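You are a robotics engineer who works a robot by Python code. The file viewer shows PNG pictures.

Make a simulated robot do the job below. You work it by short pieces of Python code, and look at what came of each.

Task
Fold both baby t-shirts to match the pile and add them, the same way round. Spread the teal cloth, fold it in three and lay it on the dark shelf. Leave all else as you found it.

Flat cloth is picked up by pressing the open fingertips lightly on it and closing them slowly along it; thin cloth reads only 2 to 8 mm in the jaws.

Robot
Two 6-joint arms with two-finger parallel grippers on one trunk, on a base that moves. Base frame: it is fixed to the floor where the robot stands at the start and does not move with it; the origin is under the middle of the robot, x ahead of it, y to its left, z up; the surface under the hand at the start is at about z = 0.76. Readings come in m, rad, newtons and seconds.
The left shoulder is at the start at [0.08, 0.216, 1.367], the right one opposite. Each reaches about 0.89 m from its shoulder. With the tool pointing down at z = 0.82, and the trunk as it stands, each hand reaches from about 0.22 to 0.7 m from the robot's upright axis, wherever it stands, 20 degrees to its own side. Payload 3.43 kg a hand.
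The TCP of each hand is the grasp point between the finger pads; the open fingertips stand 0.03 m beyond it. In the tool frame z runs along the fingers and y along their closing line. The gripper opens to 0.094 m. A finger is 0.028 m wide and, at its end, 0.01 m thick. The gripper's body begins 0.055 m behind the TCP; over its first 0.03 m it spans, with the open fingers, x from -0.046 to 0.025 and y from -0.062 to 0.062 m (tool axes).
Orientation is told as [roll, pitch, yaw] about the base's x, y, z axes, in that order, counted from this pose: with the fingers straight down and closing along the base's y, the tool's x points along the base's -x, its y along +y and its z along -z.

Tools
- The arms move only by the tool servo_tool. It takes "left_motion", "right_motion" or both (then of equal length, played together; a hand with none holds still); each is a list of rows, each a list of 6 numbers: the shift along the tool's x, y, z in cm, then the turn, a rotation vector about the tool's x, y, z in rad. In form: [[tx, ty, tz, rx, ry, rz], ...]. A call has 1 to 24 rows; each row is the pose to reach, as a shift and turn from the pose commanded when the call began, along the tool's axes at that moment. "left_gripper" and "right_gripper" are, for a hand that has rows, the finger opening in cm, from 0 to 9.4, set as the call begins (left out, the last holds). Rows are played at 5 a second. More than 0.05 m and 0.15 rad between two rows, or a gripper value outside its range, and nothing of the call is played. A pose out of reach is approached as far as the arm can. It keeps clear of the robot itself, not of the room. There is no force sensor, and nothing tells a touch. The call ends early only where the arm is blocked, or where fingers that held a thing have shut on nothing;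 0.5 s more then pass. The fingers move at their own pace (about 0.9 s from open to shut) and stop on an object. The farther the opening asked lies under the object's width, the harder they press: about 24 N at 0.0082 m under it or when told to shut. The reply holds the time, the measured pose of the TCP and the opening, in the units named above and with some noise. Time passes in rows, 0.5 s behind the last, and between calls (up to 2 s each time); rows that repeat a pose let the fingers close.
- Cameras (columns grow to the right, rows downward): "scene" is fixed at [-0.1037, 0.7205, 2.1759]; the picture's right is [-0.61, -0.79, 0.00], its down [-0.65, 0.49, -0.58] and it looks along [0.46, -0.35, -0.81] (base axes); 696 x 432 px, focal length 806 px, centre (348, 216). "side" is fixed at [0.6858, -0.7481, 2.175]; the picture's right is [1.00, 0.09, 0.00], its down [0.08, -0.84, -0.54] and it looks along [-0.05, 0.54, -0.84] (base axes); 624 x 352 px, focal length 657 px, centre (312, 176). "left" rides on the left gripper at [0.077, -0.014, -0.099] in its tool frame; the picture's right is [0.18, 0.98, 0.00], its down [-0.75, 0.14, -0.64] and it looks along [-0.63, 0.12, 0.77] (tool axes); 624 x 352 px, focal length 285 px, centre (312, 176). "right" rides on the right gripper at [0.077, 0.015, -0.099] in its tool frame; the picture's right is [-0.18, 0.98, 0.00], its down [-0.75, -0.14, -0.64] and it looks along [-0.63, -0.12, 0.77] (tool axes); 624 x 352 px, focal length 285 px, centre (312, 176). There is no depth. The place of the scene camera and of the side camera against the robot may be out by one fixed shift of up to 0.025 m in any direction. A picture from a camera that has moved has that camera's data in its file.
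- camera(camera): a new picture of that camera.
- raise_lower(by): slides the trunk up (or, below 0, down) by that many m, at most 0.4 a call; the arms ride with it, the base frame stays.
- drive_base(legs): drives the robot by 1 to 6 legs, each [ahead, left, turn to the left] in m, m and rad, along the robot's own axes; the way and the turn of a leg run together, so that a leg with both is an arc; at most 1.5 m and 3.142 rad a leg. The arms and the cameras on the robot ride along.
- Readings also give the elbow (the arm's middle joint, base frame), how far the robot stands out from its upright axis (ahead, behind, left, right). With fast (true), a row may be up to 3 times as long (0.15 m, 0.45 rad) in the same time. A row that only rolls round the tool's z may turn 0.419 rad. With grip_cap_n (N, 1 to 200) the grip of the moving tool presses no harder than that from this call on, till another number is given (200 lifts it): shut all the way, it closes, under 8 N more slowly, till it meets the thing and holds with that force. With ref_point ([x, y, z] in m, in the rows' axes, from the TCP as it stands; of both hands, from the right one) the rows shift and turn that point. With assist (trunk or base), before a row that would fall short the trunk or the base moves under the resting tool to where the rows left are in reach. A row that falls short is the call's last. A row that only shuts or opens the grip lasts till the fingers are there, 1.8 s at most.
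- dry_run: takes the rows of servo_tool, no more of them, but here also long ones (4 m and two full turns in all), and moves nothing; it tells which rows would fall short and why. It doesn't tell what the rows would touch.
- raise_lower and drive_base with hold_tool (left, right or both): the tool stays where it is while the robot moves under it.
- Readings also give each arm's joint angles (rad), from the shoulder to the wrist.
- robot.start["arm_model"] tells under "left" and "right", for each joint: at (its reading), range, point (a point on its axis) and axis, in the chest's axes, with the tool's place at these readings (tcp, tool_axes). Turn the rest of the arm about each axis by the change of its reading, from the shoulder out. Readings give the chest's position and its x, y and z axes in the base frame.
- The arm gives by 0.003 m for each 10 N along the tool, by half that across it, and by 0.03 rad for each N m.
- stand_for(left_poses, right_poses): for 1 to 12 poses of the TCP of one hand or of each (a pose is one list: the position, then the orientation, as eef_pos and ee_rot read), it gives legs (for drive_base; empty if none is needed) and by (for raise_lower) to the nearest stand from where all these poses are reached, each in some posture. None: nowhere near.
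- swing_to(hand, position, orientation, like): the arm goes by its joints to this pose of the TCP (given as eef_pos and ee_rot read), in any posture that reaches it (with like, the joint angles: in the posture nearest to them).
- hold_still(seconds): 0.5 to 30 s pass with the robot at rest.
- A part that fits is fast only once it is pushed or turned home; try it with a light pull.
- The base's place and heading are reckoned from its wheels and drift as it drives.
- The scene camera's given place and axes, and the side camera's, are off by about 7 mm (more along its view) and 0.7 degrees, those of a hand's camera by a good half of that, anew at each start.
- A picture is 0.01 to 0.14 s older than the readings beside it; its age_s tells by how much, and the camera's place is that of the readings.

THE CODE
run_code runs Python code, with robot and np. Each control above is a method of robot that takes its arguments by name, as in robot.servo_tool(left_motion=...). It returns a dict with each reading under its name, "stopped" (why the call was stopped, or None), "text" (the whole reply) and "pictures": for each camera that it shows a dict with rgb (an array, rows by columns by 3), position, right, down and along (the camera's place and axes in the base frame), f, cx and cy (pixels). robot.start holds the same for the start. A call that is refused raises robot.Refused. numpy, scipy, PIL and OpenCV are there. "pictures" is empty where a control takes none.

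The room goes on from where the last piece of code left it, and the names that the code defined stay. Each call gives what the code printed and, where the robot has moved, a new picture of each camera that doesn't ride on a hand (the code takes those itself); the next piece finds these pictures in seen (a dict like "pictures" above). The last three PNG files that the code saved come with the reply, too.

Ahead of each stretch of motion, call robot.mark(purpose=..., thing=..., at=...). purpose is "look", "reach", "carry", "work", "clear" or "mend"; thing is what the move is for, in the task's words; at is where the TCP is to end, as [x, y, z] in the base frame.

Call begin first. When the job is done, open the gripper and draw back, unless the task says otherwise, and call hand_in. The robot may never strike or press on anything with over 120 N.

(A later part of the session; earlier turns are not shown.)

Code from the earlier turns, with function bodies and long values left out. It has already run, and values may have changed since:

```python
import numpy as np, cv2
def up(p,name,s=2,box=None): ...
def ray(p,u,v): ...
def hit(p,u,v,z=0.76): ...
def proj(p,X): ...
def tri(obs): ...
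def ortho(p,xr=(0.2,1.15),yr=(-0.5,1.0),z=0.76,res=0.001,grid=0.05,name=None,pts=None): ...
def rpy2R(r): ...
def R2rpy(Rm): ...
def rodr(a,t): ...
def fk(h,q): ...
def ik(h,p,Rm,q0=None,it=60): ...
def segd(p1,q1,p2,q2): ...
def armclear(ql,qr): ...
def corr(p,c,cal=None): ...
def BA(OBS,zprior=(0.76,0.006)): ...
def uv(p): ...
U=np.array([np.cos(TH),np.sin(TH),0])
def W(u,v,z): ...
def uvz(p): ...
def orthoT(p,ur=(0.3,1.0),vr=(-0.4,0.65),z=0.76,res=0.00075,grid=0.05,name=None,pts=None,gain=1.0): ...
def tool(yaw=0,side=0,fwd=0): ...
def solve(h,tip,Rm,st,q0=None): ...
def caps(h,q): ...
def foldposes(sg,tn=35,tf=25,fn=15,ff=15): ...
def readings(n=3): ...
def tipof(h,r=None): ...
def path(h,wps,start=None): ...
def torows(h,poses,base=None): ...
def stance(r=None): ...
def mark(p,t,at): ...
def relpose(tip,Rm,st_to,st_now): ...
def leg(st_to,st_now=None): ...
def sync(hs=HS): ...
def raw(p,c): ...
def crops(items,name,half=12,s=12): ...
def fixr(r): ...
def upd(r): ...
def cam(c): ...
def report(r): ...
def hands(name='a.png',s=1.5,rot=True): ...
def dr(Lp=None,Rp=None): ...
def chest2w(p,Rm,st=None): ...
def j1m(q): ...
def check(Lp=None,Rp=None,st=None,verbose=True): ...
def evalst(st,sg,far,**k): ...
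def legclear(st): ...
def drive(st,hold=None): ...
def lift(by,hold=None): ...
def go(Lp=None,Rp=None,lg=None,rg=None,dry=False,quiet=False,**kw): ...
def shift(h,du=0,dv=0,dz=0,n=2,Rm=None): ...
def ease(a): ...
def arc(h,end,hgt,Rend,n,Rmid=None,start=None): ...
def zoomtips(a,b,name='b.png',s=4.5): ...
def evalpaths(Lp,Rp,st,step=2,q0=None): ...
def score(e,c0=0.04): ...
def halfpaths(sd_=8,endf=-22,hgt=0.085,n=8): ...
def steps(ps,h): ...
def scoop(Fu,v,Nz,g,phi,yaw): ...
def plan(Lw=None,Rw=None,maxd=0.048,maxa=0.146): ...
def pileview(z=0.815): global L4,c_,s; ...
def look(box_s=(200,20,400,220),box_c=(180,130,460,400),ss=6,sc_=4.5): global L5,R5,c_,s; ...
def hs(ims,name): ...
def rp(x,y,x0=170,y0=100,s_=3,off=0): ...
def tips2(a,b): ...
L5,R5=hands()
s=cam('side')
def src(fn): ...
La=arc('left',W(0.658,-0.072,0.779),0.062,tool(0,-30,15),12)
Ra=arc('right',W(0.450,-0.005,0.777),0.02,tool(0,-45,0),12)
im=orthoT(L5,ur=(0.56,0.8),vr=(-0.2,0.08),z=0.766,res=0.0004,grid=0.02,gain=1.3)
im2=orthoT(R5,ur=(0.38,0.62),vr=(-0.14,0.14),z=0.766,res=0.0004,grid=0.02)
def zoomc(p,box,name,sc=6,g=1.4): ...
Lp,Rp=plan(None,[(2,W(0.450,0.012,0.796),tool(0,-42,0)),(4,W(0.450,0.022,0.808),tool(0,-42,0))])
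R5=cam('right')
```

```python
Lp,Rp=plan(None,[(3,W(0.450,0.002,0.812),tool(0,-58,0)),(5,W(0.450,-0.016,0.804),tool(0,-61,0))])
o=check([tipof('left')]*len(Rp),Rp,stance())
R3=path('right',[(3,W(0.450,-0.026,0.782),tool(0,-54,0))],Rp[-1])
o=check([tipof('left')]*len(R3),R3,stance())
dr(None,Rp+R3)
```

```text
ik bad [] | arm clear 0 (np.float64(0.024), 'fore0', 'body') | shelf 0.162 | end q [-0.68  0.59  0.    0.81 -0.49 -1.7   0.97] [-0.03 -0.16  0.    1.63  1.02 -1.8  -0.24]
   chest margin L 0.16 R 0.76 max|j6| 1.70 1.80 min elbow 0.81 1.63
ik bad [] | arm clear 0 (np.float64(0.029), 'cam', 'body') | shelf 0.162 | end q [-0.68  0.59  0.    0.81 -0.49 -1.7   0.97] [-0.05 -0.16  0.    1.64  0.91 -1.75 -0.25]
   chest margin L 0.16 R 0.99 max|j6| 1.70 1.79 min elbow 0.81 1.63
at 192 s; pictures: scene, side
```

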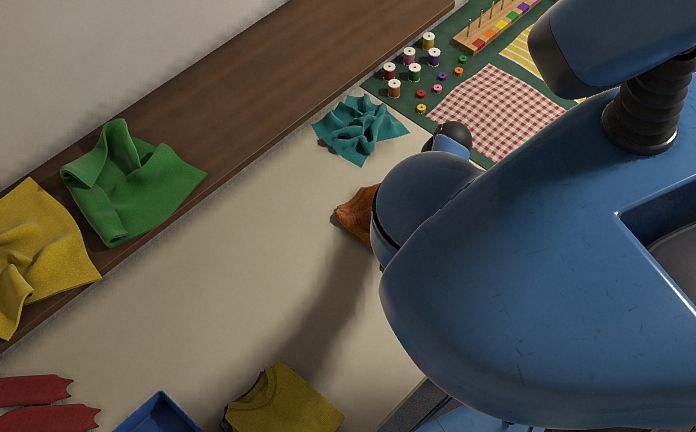

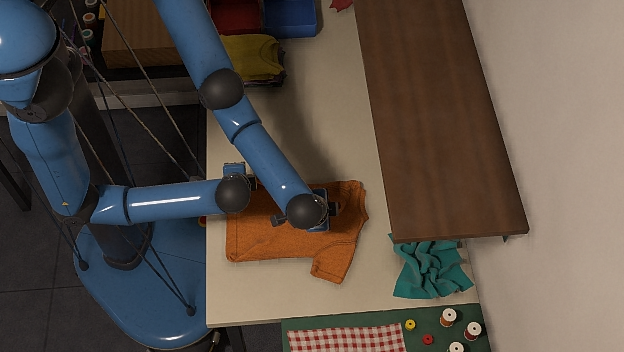

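```python
mark('work','orange t-shirt: fold the left side in',W(0.45,-0.05,0.80))
go(None,Rp)
R5=cam('right');zoomc(R5,(220,150,480,352),'a.png',5,1.3)
```

```text
left tip [ 0.6571 -0.0707  0.7778] err mm [-0.9  1.3 -1.2] gap 0.0027
right tip [ 0.4496 -0.0154  0.8037] err mm [-0.4  0.6 -0.3] gap 0.0035
t 193.6 stopped None stance [  0.171   0.099 -20.038   1.35 ]
at 194 s; pictures: scene, side, a.png
```

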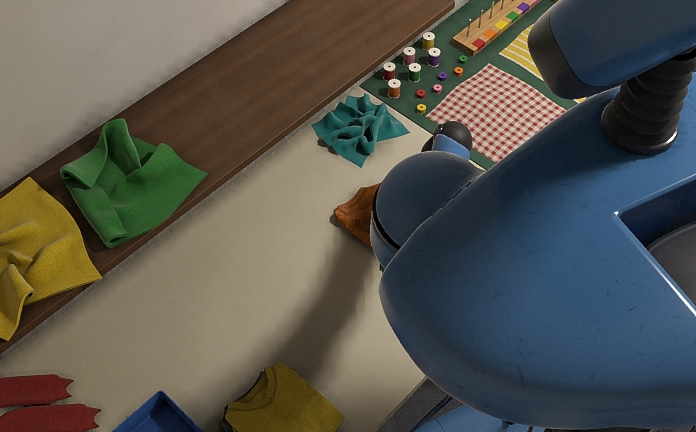

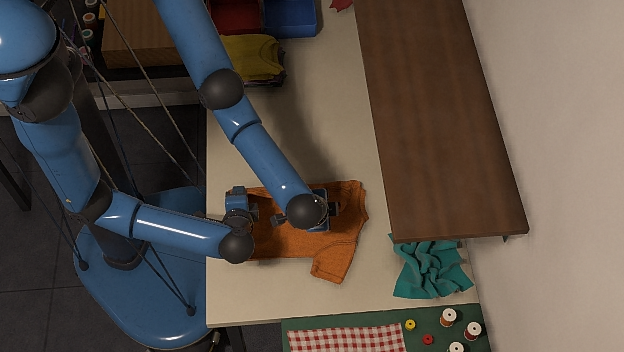

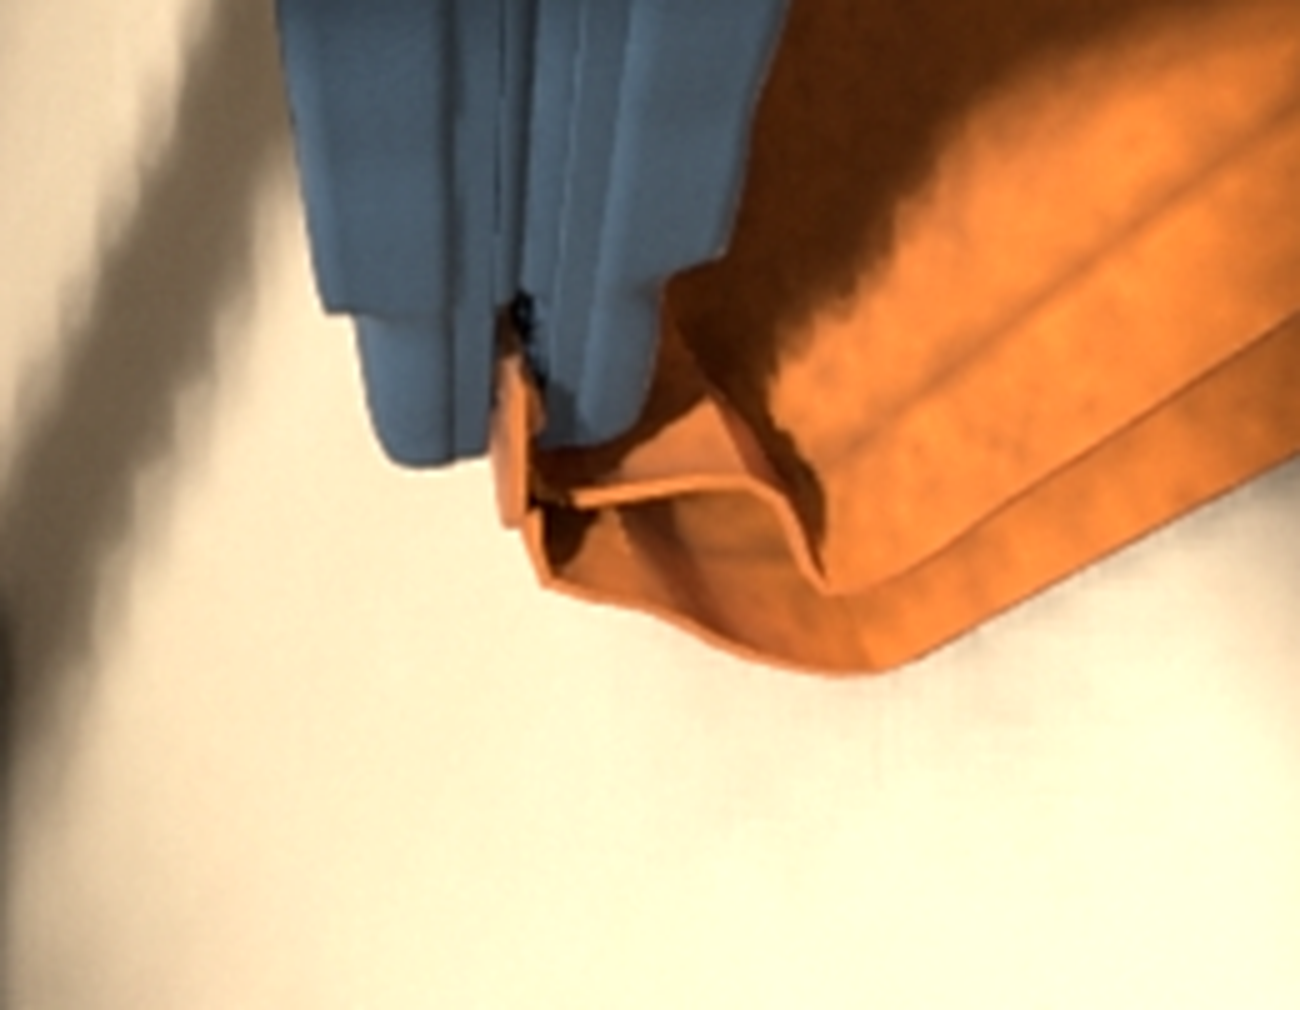

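```python
def onU(p,px,py,u):
    d=p['along']+p['right']*(px-p['cx'])/p['f']+p['down']*(py-p['cy'])/p['f']
    t=(u-p['position']@U)/(d@U);return np.round(uvz(p['position']+t*d),4)
def zpx(x,y,box,sc): return 623-(box[0]+x/sc),351-(box[1]+y/sc)
box=(220,150,480,352)
for nm,(x,y) in dict(tipc=(520,520),in0=(560,497),P1=(760,485),P2=(828,590),flat=(1100,440),o1=(548,583),o2=(700,635),o3=(860,675),oflat=(1100,560)).items():
    print(nm,onU(R5,*zpx(x,y,box,5),0.424),uvz(hit(R5,*zpx(x,y,box,5),0.765)).round(4))
```

```text
tipc [ 0.424  -0.0292  0.8097] [0.4566 0.0312 0.765 ]
in0 [ 0.424  -0.0335  0.8083] [0.4549 0.0212 0.765 ]
P1 [ 0.424  -0.038   0.7903] [ 0.4383 -0.0141  0.765 ]
P2 [ 0.424  -0.0187  0.7656] [ 0.4243 -0.0182  0.765 ]
flat [ 0.424  -0.0509  0.7597] [ 0.4218 -0.054   0.765 ]
o1 [ 0.424  -0.0178  0.7998] [0.4461 0.0283 0.765 ]
o2 [ 0.424  -0.0072  0.7739] [0.4282 0.0025 0.765 ]
o3 [0.424  0.0033 0.7412] [ 0.4154 -0.0183  0.765 ]
oflat [ 0.424  -0.0286  0.7337] [ 0.4133 -0.0487  0.765 ]
at 194 s; pictures: none, as the robot has not moved
```

```python
Lp,Rp=plan(None,[(3,W(0.450,-0.044,0.798),tool(0,-61,0)),(6,W(0.450,-0.036,0.781),tool(0,-54,0))])
o=check([tipof('left')]*len(Rp),Rp,stance())
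go(None,Rp)
R5=cam('right');zoomc(R5,(220,150,480,352),'a.png',5,1.3)
hs([orthoT(R5,ur=(0.38,0.62),vr=(-0.14,0.14),z=0.768,res=0.0004,grid=0.02)],'b.png')
```

```text
ik bad [] | arm clear 1 (np.float64(0.026), 'cam', 'body') | shelf 0.162 | end q [-0.68  0.58  0.    0.81 -0.49 -1.7   0.97] [-0.02 -0.15  0.    1.63  0.9  -1.78 -0.27]
   chest margin L 0.16 R 1.03 max|j6| 1.70 1.86 min elbow 0.81 1.58
left tip [ 0.657  -0.0707  0.7779] err mm [-1.   1.3 -1.1] gap 0.0027
right tip [ 0.4496 -0.0351  0.7806] err mm [-0.4  0.9 -0.4] gap 0.0035
t 195.1 stopped None stance [  0.171   0.099 -20.038   1.35 ]
at 195 s; pictures: scene, side, a.png, b.png
```

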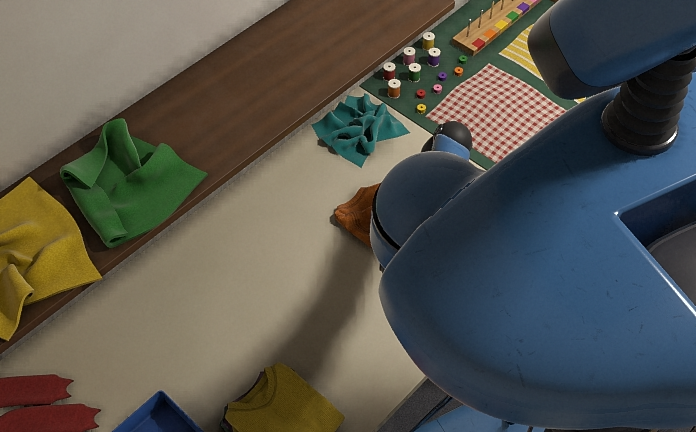

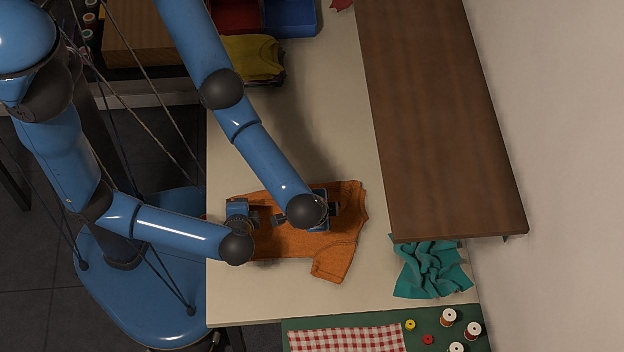

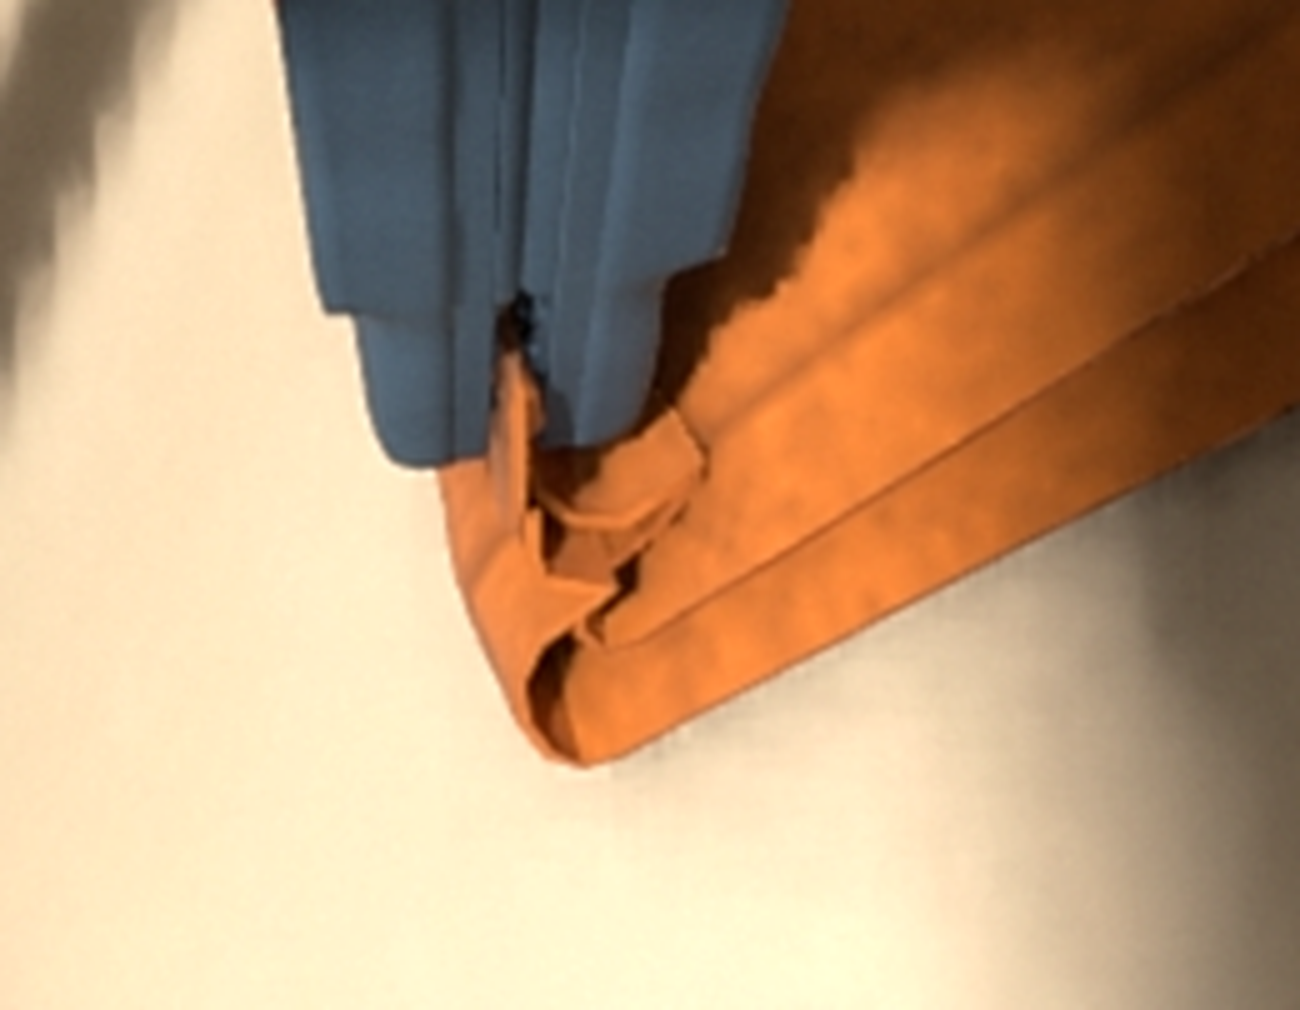

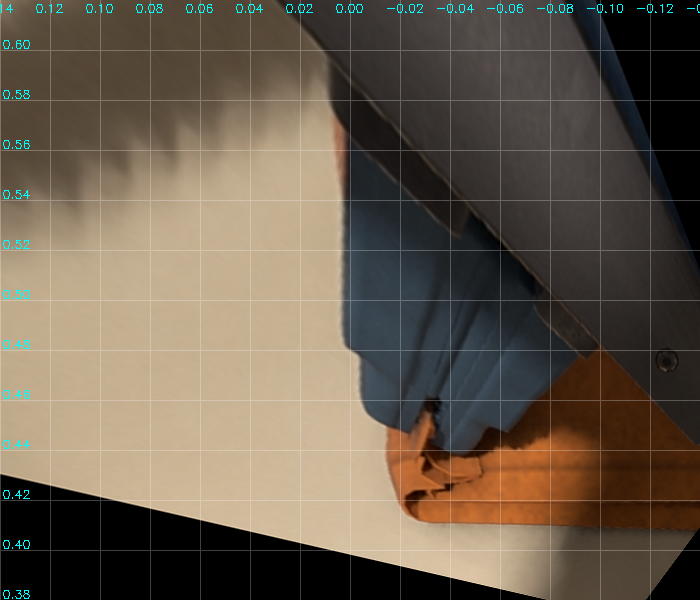

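```python
st=stance()
Lw=[(2,W(0.658,-0.074,0.785),tool(0,-26,14)),(5,W(0.658,-0.10,0.779),tool(0,-12,10)),(9,W(0.658,-0.135,0.776),tool(0,0,8)),(11,W(0.658,-0.142,0.805),tool(0,3,8))]
Rw=[(2,W(0.448,-0.038,0.789),tool(0,-45,0)),(5,W(0.444,-0.058,0.782),tool(0,-24,0)),(9,W(0.441,-0.10,0.775),tool(0,-8,0)),(11,W(0.441,-0.112,0.805),tool(0,-6,0))]
Lp,Rp=plan(Lw,Rw);print(len(Lp),evalpaths(Lp,Rp,st,1))
o=check(Lp,Rp,st)
```

```text
11 (0.029, 0.166, 0.861, 1.846, 0.1)
ik bad [] | arm clear 0 (np.float64(0.029), 'cam', 'body') | shelf 0.1 | end q [-0.57  0.44  0.    1.25 -0.08 -1.56  0.92] [-0.33 -0.23  0.    2.07  0.11 -1.85  0.01]
   chest margin L 0.17 R 0.71 max|j6| 1.72 1.85 min elbow 0.86 1.69
at 195 s; pictures: none, as the robot has not moved
```

```python
mark('clear','orange t-shirt: let go and smooth the left flap',W(0.55,-0.125,0.835))
go(Lp,Rp,lg=3.4,rg=3.2)
look(box_s=(210,120,380,290))
im=orthoT(L5,ur=(0.56,0.8),vr=(-0.28,0.04),z=0.766,res=0.0004,grid=0.02,gain=1.3)
im2=orthoT(R5,ur=(0.38,0.62),vr=(-0.24,0.04),z=0.766,res=0.0004,grid=0.02)
hs([im,im2],'b.png')
```

```text
left tip [ 0.6569 -0.141   0.8036] err mm [-1.1  1.  -1.4] gap 0.0338
right tip [ 0.4405 -0.1109  0.8045] err mm [-0.5  1.1 -0.5] gap 0.0325
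t 197.8 stopped None stance [  0.171   0.099 -20.038   1.35 ]
at 198 s; pictures: scene, side, a.png, c.png, b.png
```

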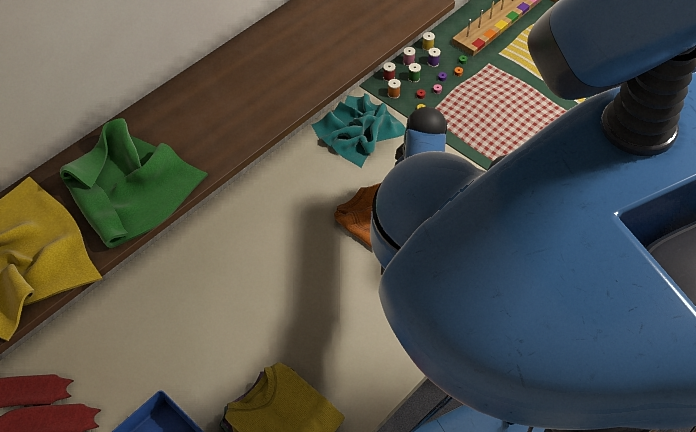

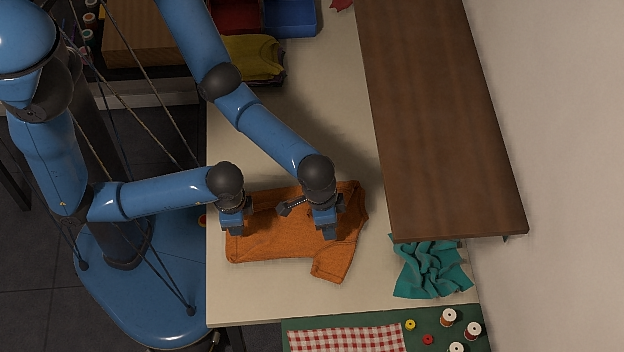

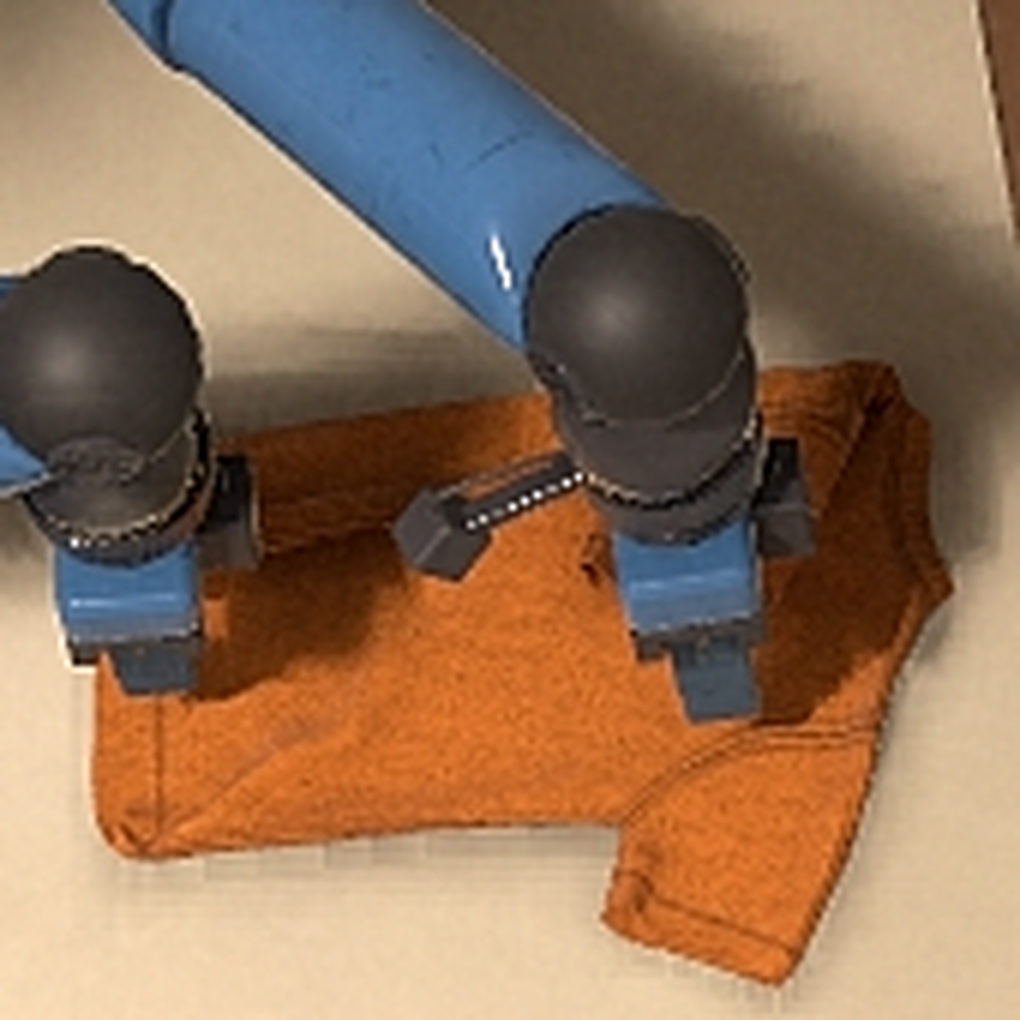

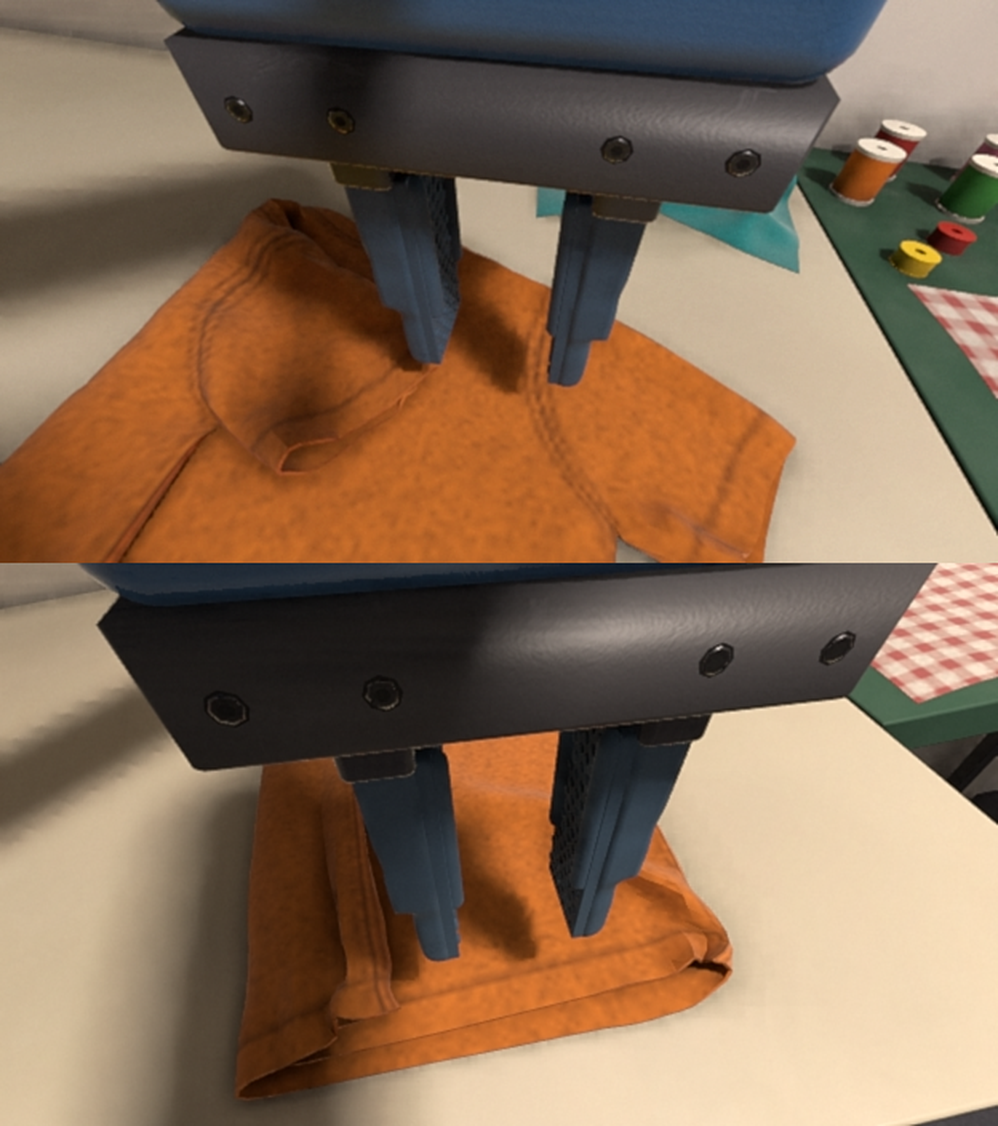

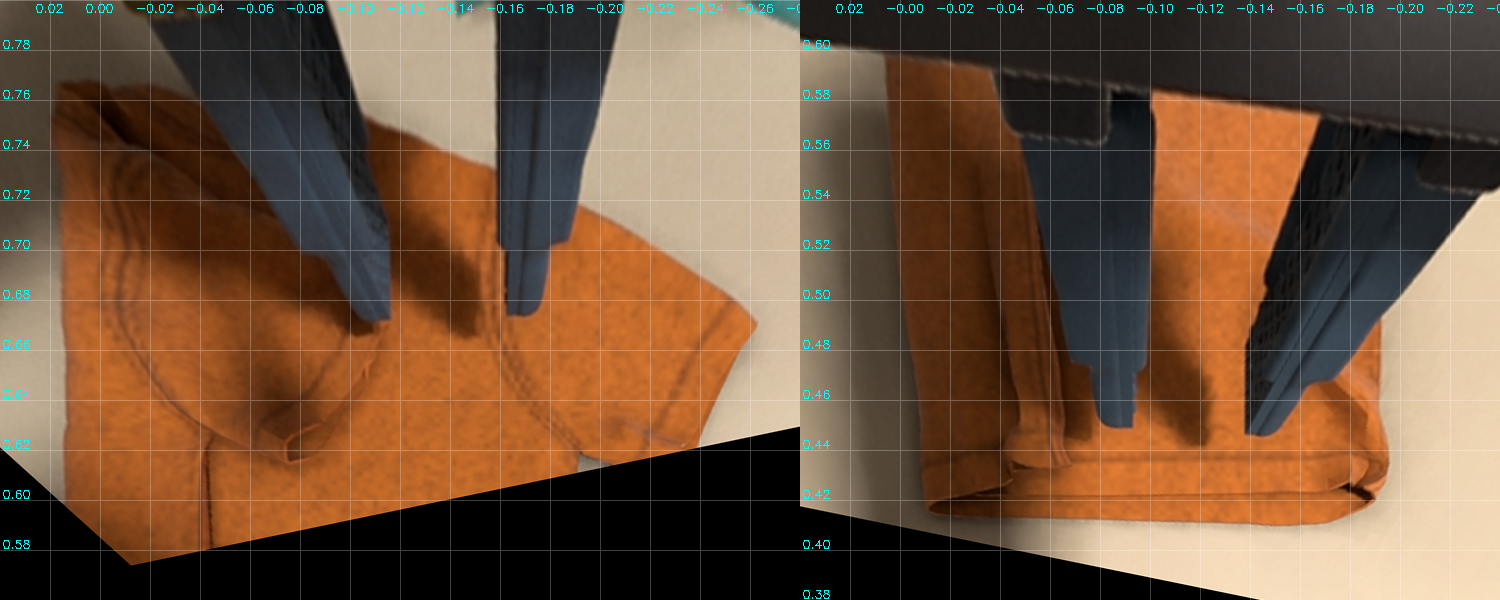

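```python
sl=(W(0.653,-0.229,0.762),tool(0,0,0));sr=(W(0.447,-0.170,0.762),tool(0,0,0))
res=[]
for (ls,lf,rs,rf) in [(38,8,28,-6),(38,8,40,-6),(42,8,40,-10),(45,10,45,-10),(35,10,35,-10)]:
    La=arc('left',W(0.653,-0.066,0.789),0.058,tool(0,ls,lf),12,start=sl)
    Ra=arc('right',W(0.447,-0.116,0.777),0.027,tool(0,rs,rf),12,start=sr)
    La=[sl]+La;Ra=[sr]+Ra
    for st_ in [(0.171,0.099,-32,1.35),(0.171,0.099,-36,1.35),(0.171,0.099,-40,1.35),(0.171,0.08,-30,1.35),(0.171,0.06,-30,1.35)]:
        e=evalpaths(La,Ra,st_,3);print((ls,lf,rs,rf),st_,e,round(score(e),2),round(legclear(st_),3))
```

```text
(38, 8, 28, -6) (0.171, 0.099, -32, 1.35) (0.037, 0.133, 0.761, 1.922, 0.081) 0.92 0.133
(38, 8, 28, -6) (0.171, 0.099, -36, 1.35) (0.037, 0.065, 0.892, 1.909, 0.081) 0.92 0.144
(38, 8, 28, -6) (0.171, 0.099, -40, 1.35) (0.037, -0.001, 1.002, 1.894, 0.081) -0.02 0.156
(38, 8, 28, -6) (0.171, 0.08, -30, 1.35) (0.037, 0.108, 0.829, 1.944, 0.081) 0.92 0.116
(38, 8, 28, -6) (0.171, 0.06, -30, 1.35) (0.037, 0.047, 0.952, 1.96, 0.081) 0.78 0.104
(38, 8, 40, -6) (0.171, 0.099, -32, 1.35) (0.027, 0.007, 0.761, 1.946, 0.081) 0.12 0.133
(38, 8, 40, -6) (0.171, 0.099, -36, 1.35) (0.027, -0.058, 0.892, 1.927, 0.081) -0.97 0.144
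(38, 8, 40, -6) (0.171, 0.099, -40, 1.35) (0.027, -0.121, 1.002, 1.908, 0.081) -2.02 0.156
(38, 8, 40, -6) (0.171, 0.08, -30, 1.35) (0.027, -0.019, 0.829, 1.977, 0.081) -0.32 0.116
(38, 8, 40, -6) (0.171, 0.06, -30, 1.35) (0.021, -0.079, 0.952, 1.997, 0.081) -1.32 0.104
(42, 8, 40, -10) (0.171, 0.099, -32, 1.35) (0.016, 0.004, 0.761, 1.987, 0.083) 0.07 0.133
(42, 8, 40, -10) (0.171, 0.099, -36, 1.35) (0.016, -0.062, 0.892, 1.966, 0.083) -1.03 0.144
(42, 8, 40, -10) (0.171, 0.099, -40, 1.35) (0.016, -0.128, 1.002, 1.946, 0.083) -2.13 0.156
(42, 8, 40, -10) (0.171, 0.08, -30, 1.35) None -9 0.116
(42, 8, 40, -10) (0.171, 0.06, -30, 1.35) None -9 0.104
(45, 10, 45, -10) (0.171, 0.099, -32, 1.35) (0.011, -0.043, 0.761, 1.998, 0.087) -0.72 0.133
(45, 10, 45, -10) (0.171, 0.099, -36, 1.35) (0.011, -0.109, 0.892, 1.974, 0.087) -1.82 0.144
(45, 10, 45, -10) (0.171, 0.099, -40, 1.35) (0.011, -0.169, 1.002, 1.951, 0.087) -2.82 0.156
(45, 10, 45, -10) (0.171, 0.08, -30, 1.35) None -9 0.116
(45, 10, 45, -10) (0.171, 0.06, -30, 1.35) None -9 0.104
(35, 10, 35, -10) (0.171, 0.099, -32, 1.35) (0.013, 0.054, 0.761, 1.977, 0.084) 0.32 0.133
(35, 10, 35, -10) (0.171, 0.099, -36, 1.35) (0.013, -0.014, 0.892, 1.96, 0.084) -0.23 0.144
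(35, 10, 35, -10) (0.171, 0.099, -40, 1.35) (0.013, -0.081, 1.002, 1.942, 0.084) -1.35 0.156
(35, 10, 35, -10) (0.171, 0.08, -30, 1.35) (0.013, 0.031, 0.829, 2.004, 0.084) 0.06 0.116
(35, 10, 35, -10) (0.171, 0.06, -30, 1.35) None -9 0.104
at 198 s; pictures: none, as the robot has not moved
```

```python
mark('reach','orange t-shirt: right sleeve and right hem corner',W(0.653,-0.243,0.79))
st=stance()
drive((st[0],st[1],-31))
Lp,Rp=plan([(4,W(0.653,-0.244,0.795),tool(0,0,0))],[(4,W(0.447,-0.181,0.795),tool(0,0,0))])
print(len(Lp),evalpaths(Lp,Rp,stance(),1))
go(Lp,Rp,lg=3.8,rg=3.4)
look(box_s=(210,120,380,290))
im=orthoT(L5,ur=(0.56,0.8),vr=(-0.32,-0.04),z=0.765,res=0.0004,grid=0.02,gain=1.3)
im2=orthoT(R5,ur=(0.38,0.62),vr=(-0.28,0.0),z=0.766,res=0.0004,grid=0.02)
hs([im,im2],'b.png')
```

```text
left tip [ 0.6015 -0.2304  0.8032] err mm [0. 0. 0.] gap 0.0338
right tip [ 0.3947 -0.1591  0.8042] err mm [0. 0. 0.] gap 0.0325
t 199.0 stopped None stance [  0.172   0.1   -31.284   1.35 ]
4 (0.052, 0.304, 0.796, 1.841, 0.084)
left tip [ 0.6526 -0.2448  0.7951] err mm [-0.4 -0.8  0.1] gap 0.0377
right tip [ 0.4462 -0.1811  0.7953] err mm [-0.8 -0.1  0.3] gap 0.0325
t 200.3 stopped None stance [  0.171   0.099 -31.297   1.35 ]
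at 200 s; pictures: scene, side, a.png, c.png, b.png
```

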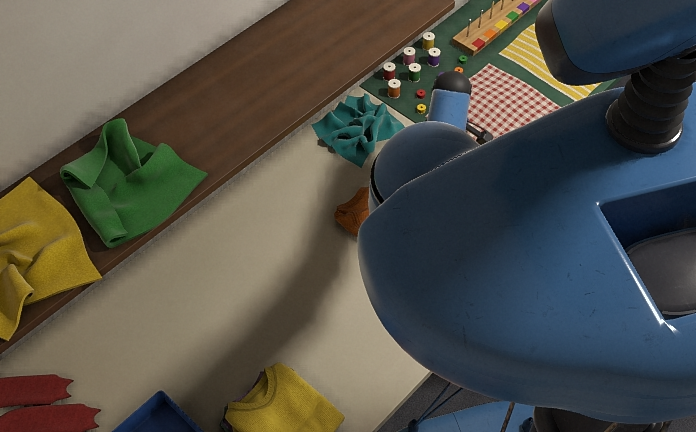

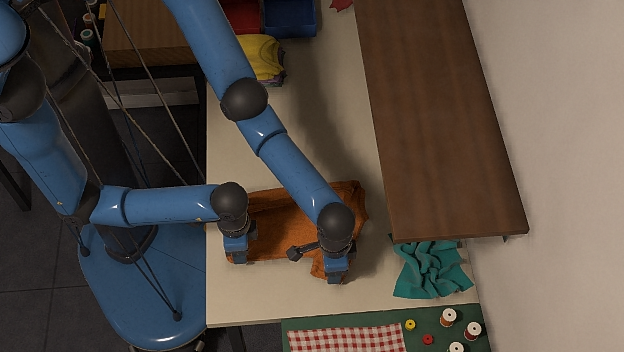

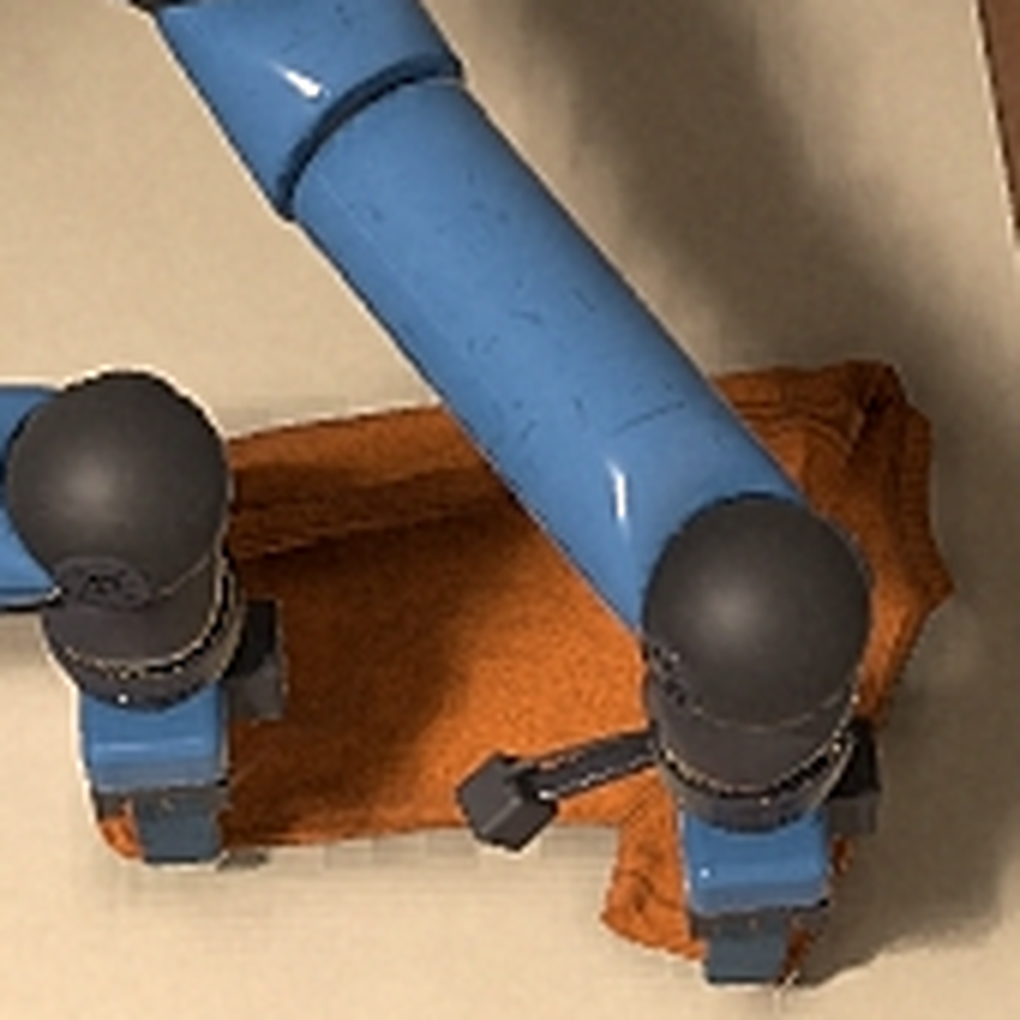

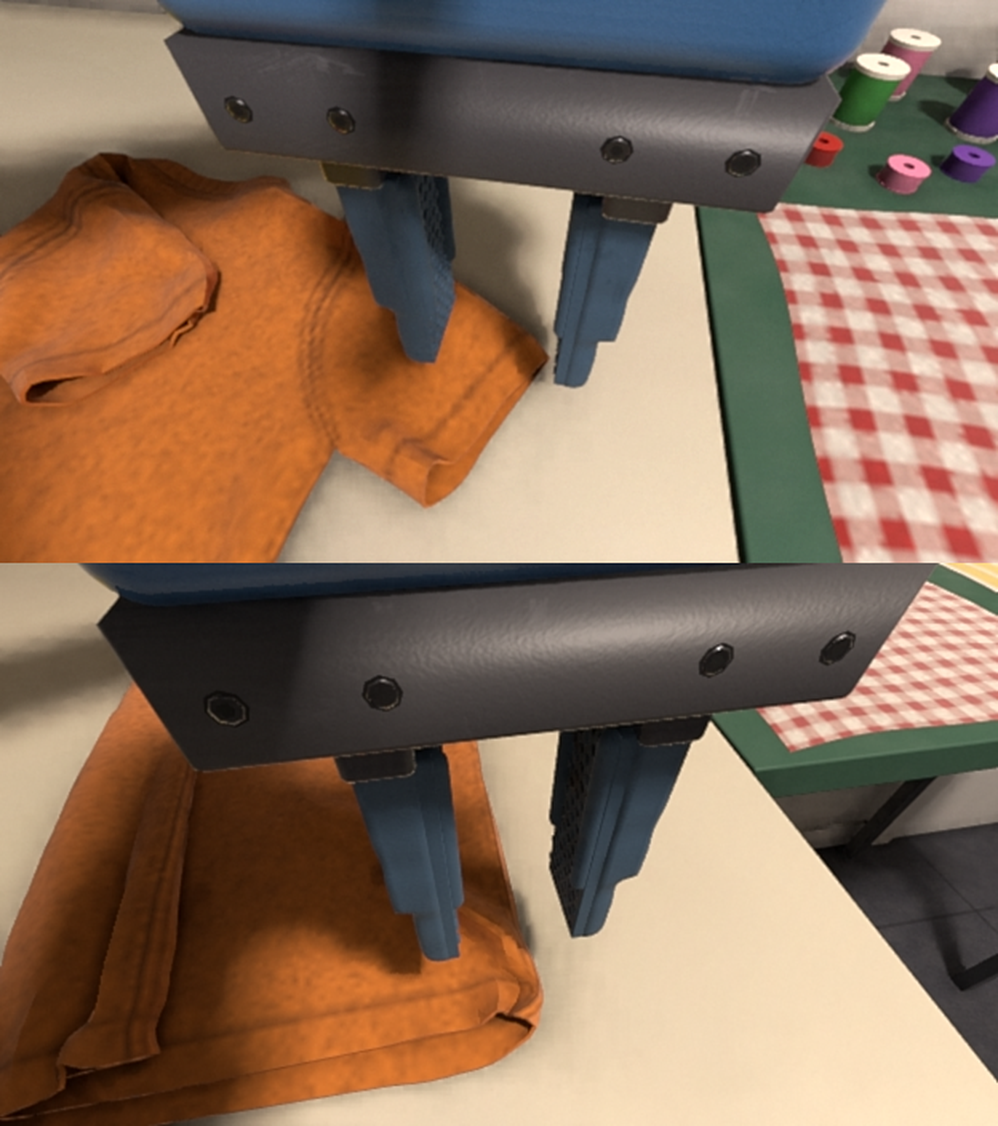

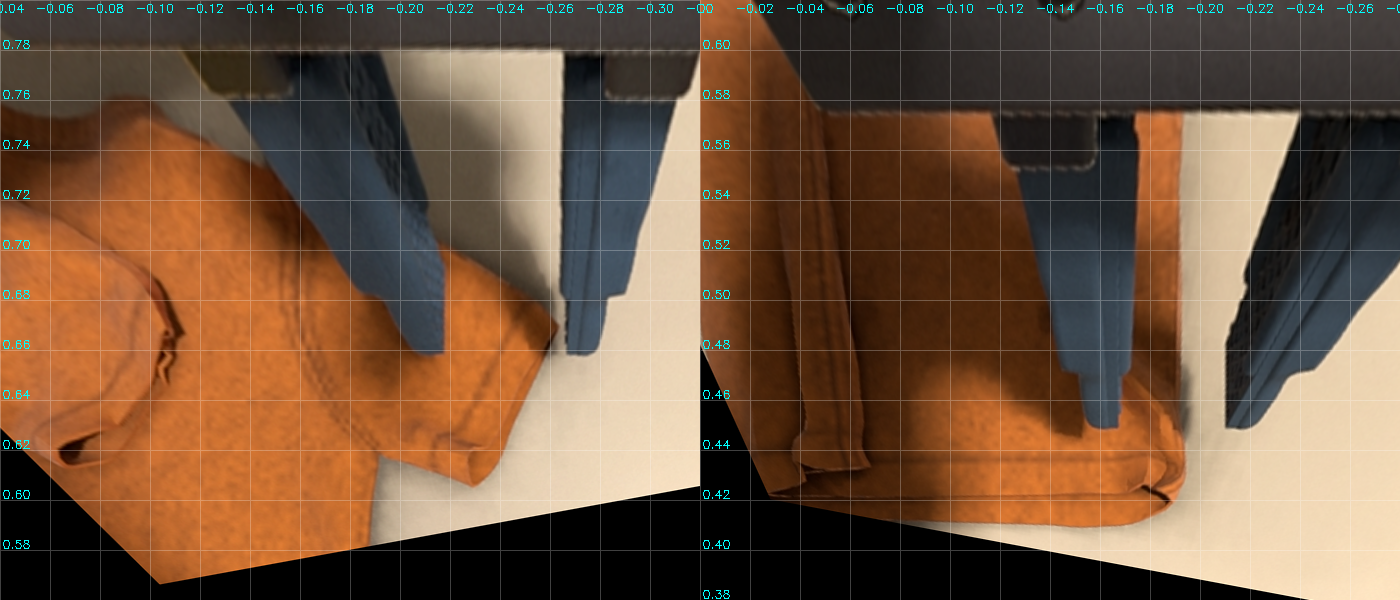

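```python
Lp,Rp=plan([(3,W(0.653,-0.245,0.760),tool(0,0,0))],[(3,W(0.447,-0.184,0.760),tool(0,0,0))])
go(Lp,Rp,quiet=True)
go(shift('left',0,0.009,0,1),shift('right',0,0.007,0,1),lg=2.0,rg=1.8,quiet=True)
go(shift('left',0,0.007,0,1),shift('right',0,0.006,0,1),lg=0,rg=0)
hands('a.png')
La=arc('left',W(0.653,-0.064,0.789),0.058,tool(0,38,8),12)
Rw=[(3,W(0.447,-0.167,0.787),tool(0,14,-2)),(6,W(0.447,-0.146,0.803),tool(0,28,-4)),(9,W(0.447,-0.120,0.795),tool(0,33,-5)),(12,W(0.447,-0.112,0.779),tool(0,33,-5))]
Ra=path('right',Rw)
print(evalpaths(La,Ra,stance(),1),steps(La,'left'),steps(Ra,'right'))
```

```text
left tip [ 0.6524 -0.2295  0.7626] err mm [-0.6 -0.5  2.6] gap 0.004
right tip [ 0.4466 -0.1715  0.762 ] err mm [-0.4 -0.5  2. ] gap 0.0025
t 203.3 stopped None stance [  0.17   0.1  -31.29   1.35]
(0.021, 0.082, 0.812, 1.962, 0.08) [0.031 0.076] [0.012 0.101]
at 203 s; pictures: scene, side, a.png
```

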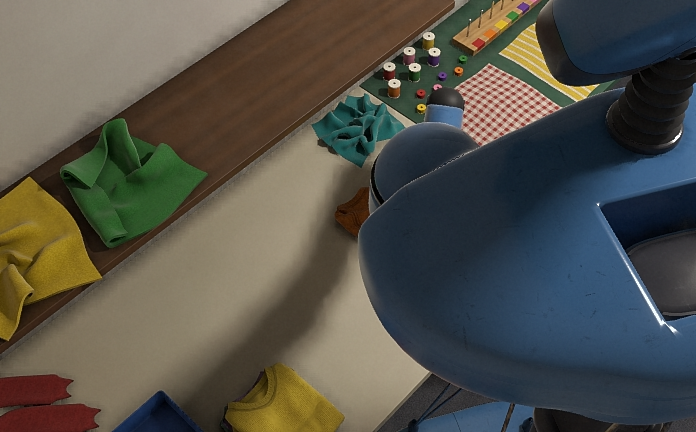

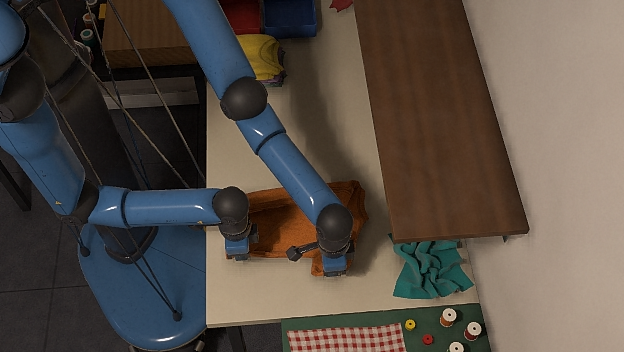

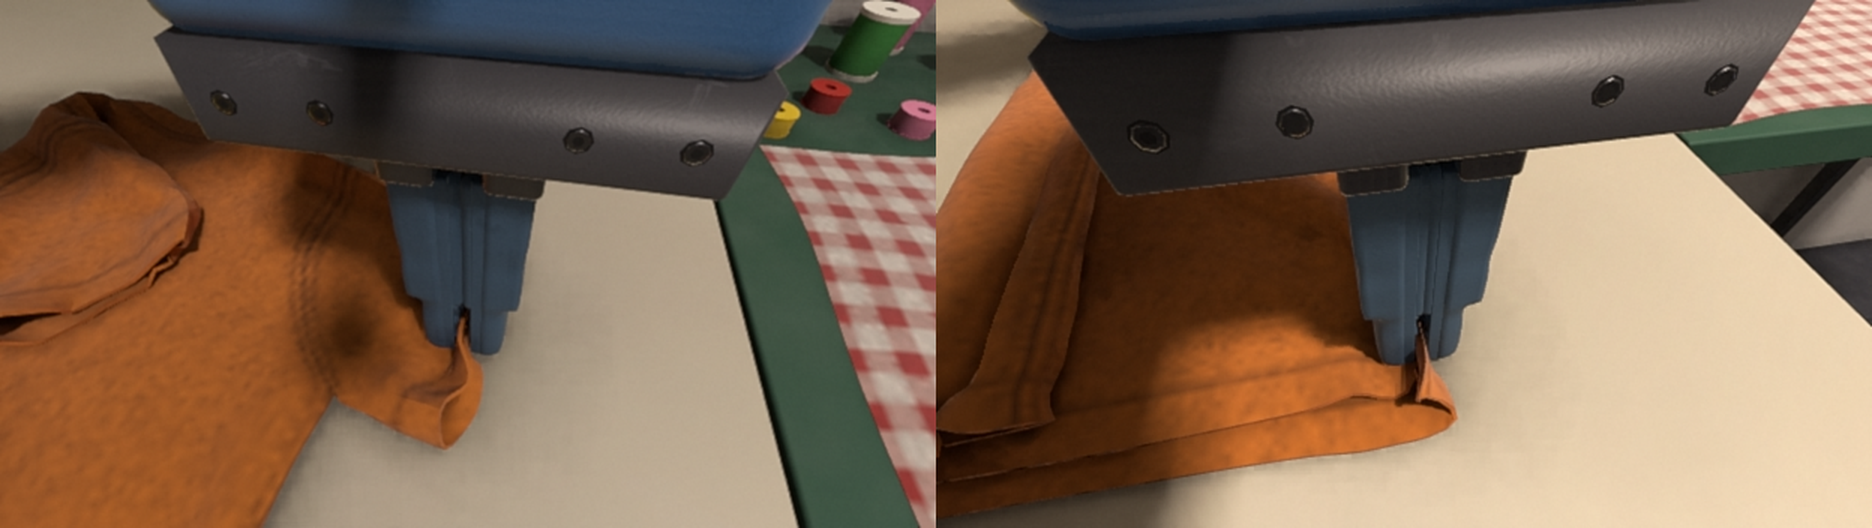

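```python
Rw=[(3,W(0.447,-0.168,0.787),tool(0,11,-2)),(6,W(0.447,-0.147,0.803),tool(0,23,-4)),(9,W(0.447,-0.121,0.795),tool(0,30,-5)),(12,W(0.447,-0.114,0.779),tool(0,32,-5))]
Ra=path('right',Rw)
print(evalpaths(La,Ra,stance(),1))
mark('work','orange t-shirt: fold the right side in',W(0.653,-0.046,0.812))
go(La,Ra)
look(box_s=(210,120,380,290))
im=orthoT(L5,ur=(0.56,0.8),vr=(-0.22,0.06),z=0.77,res=0.0004,grid=0.02,gain=1.3)
im2=orthoT(R5,ur=(0.38,0.62),vr=(-0.24,0.04),z=0.768,res=0.0004,grid=0.02)
hs([im,im2],'b.png')
```

```text
(0.033, 0.099, 0.812, 1.953, 0.08)
left tip [ 0.6527 -0.0643  0.7889] err mm [-0.3 -0.3 -0.1] gap 0.0037
right tip [ 0.4468 -0.1148  0.7788] err mm [-0.2 -0.8 -0.2] gap 0.0025
t 206.3 stopped None stance [  0.171   0.099 -31.297   1.35 ]
at 206 s; pictures: scene, side, a.png, c.png, b.png
```

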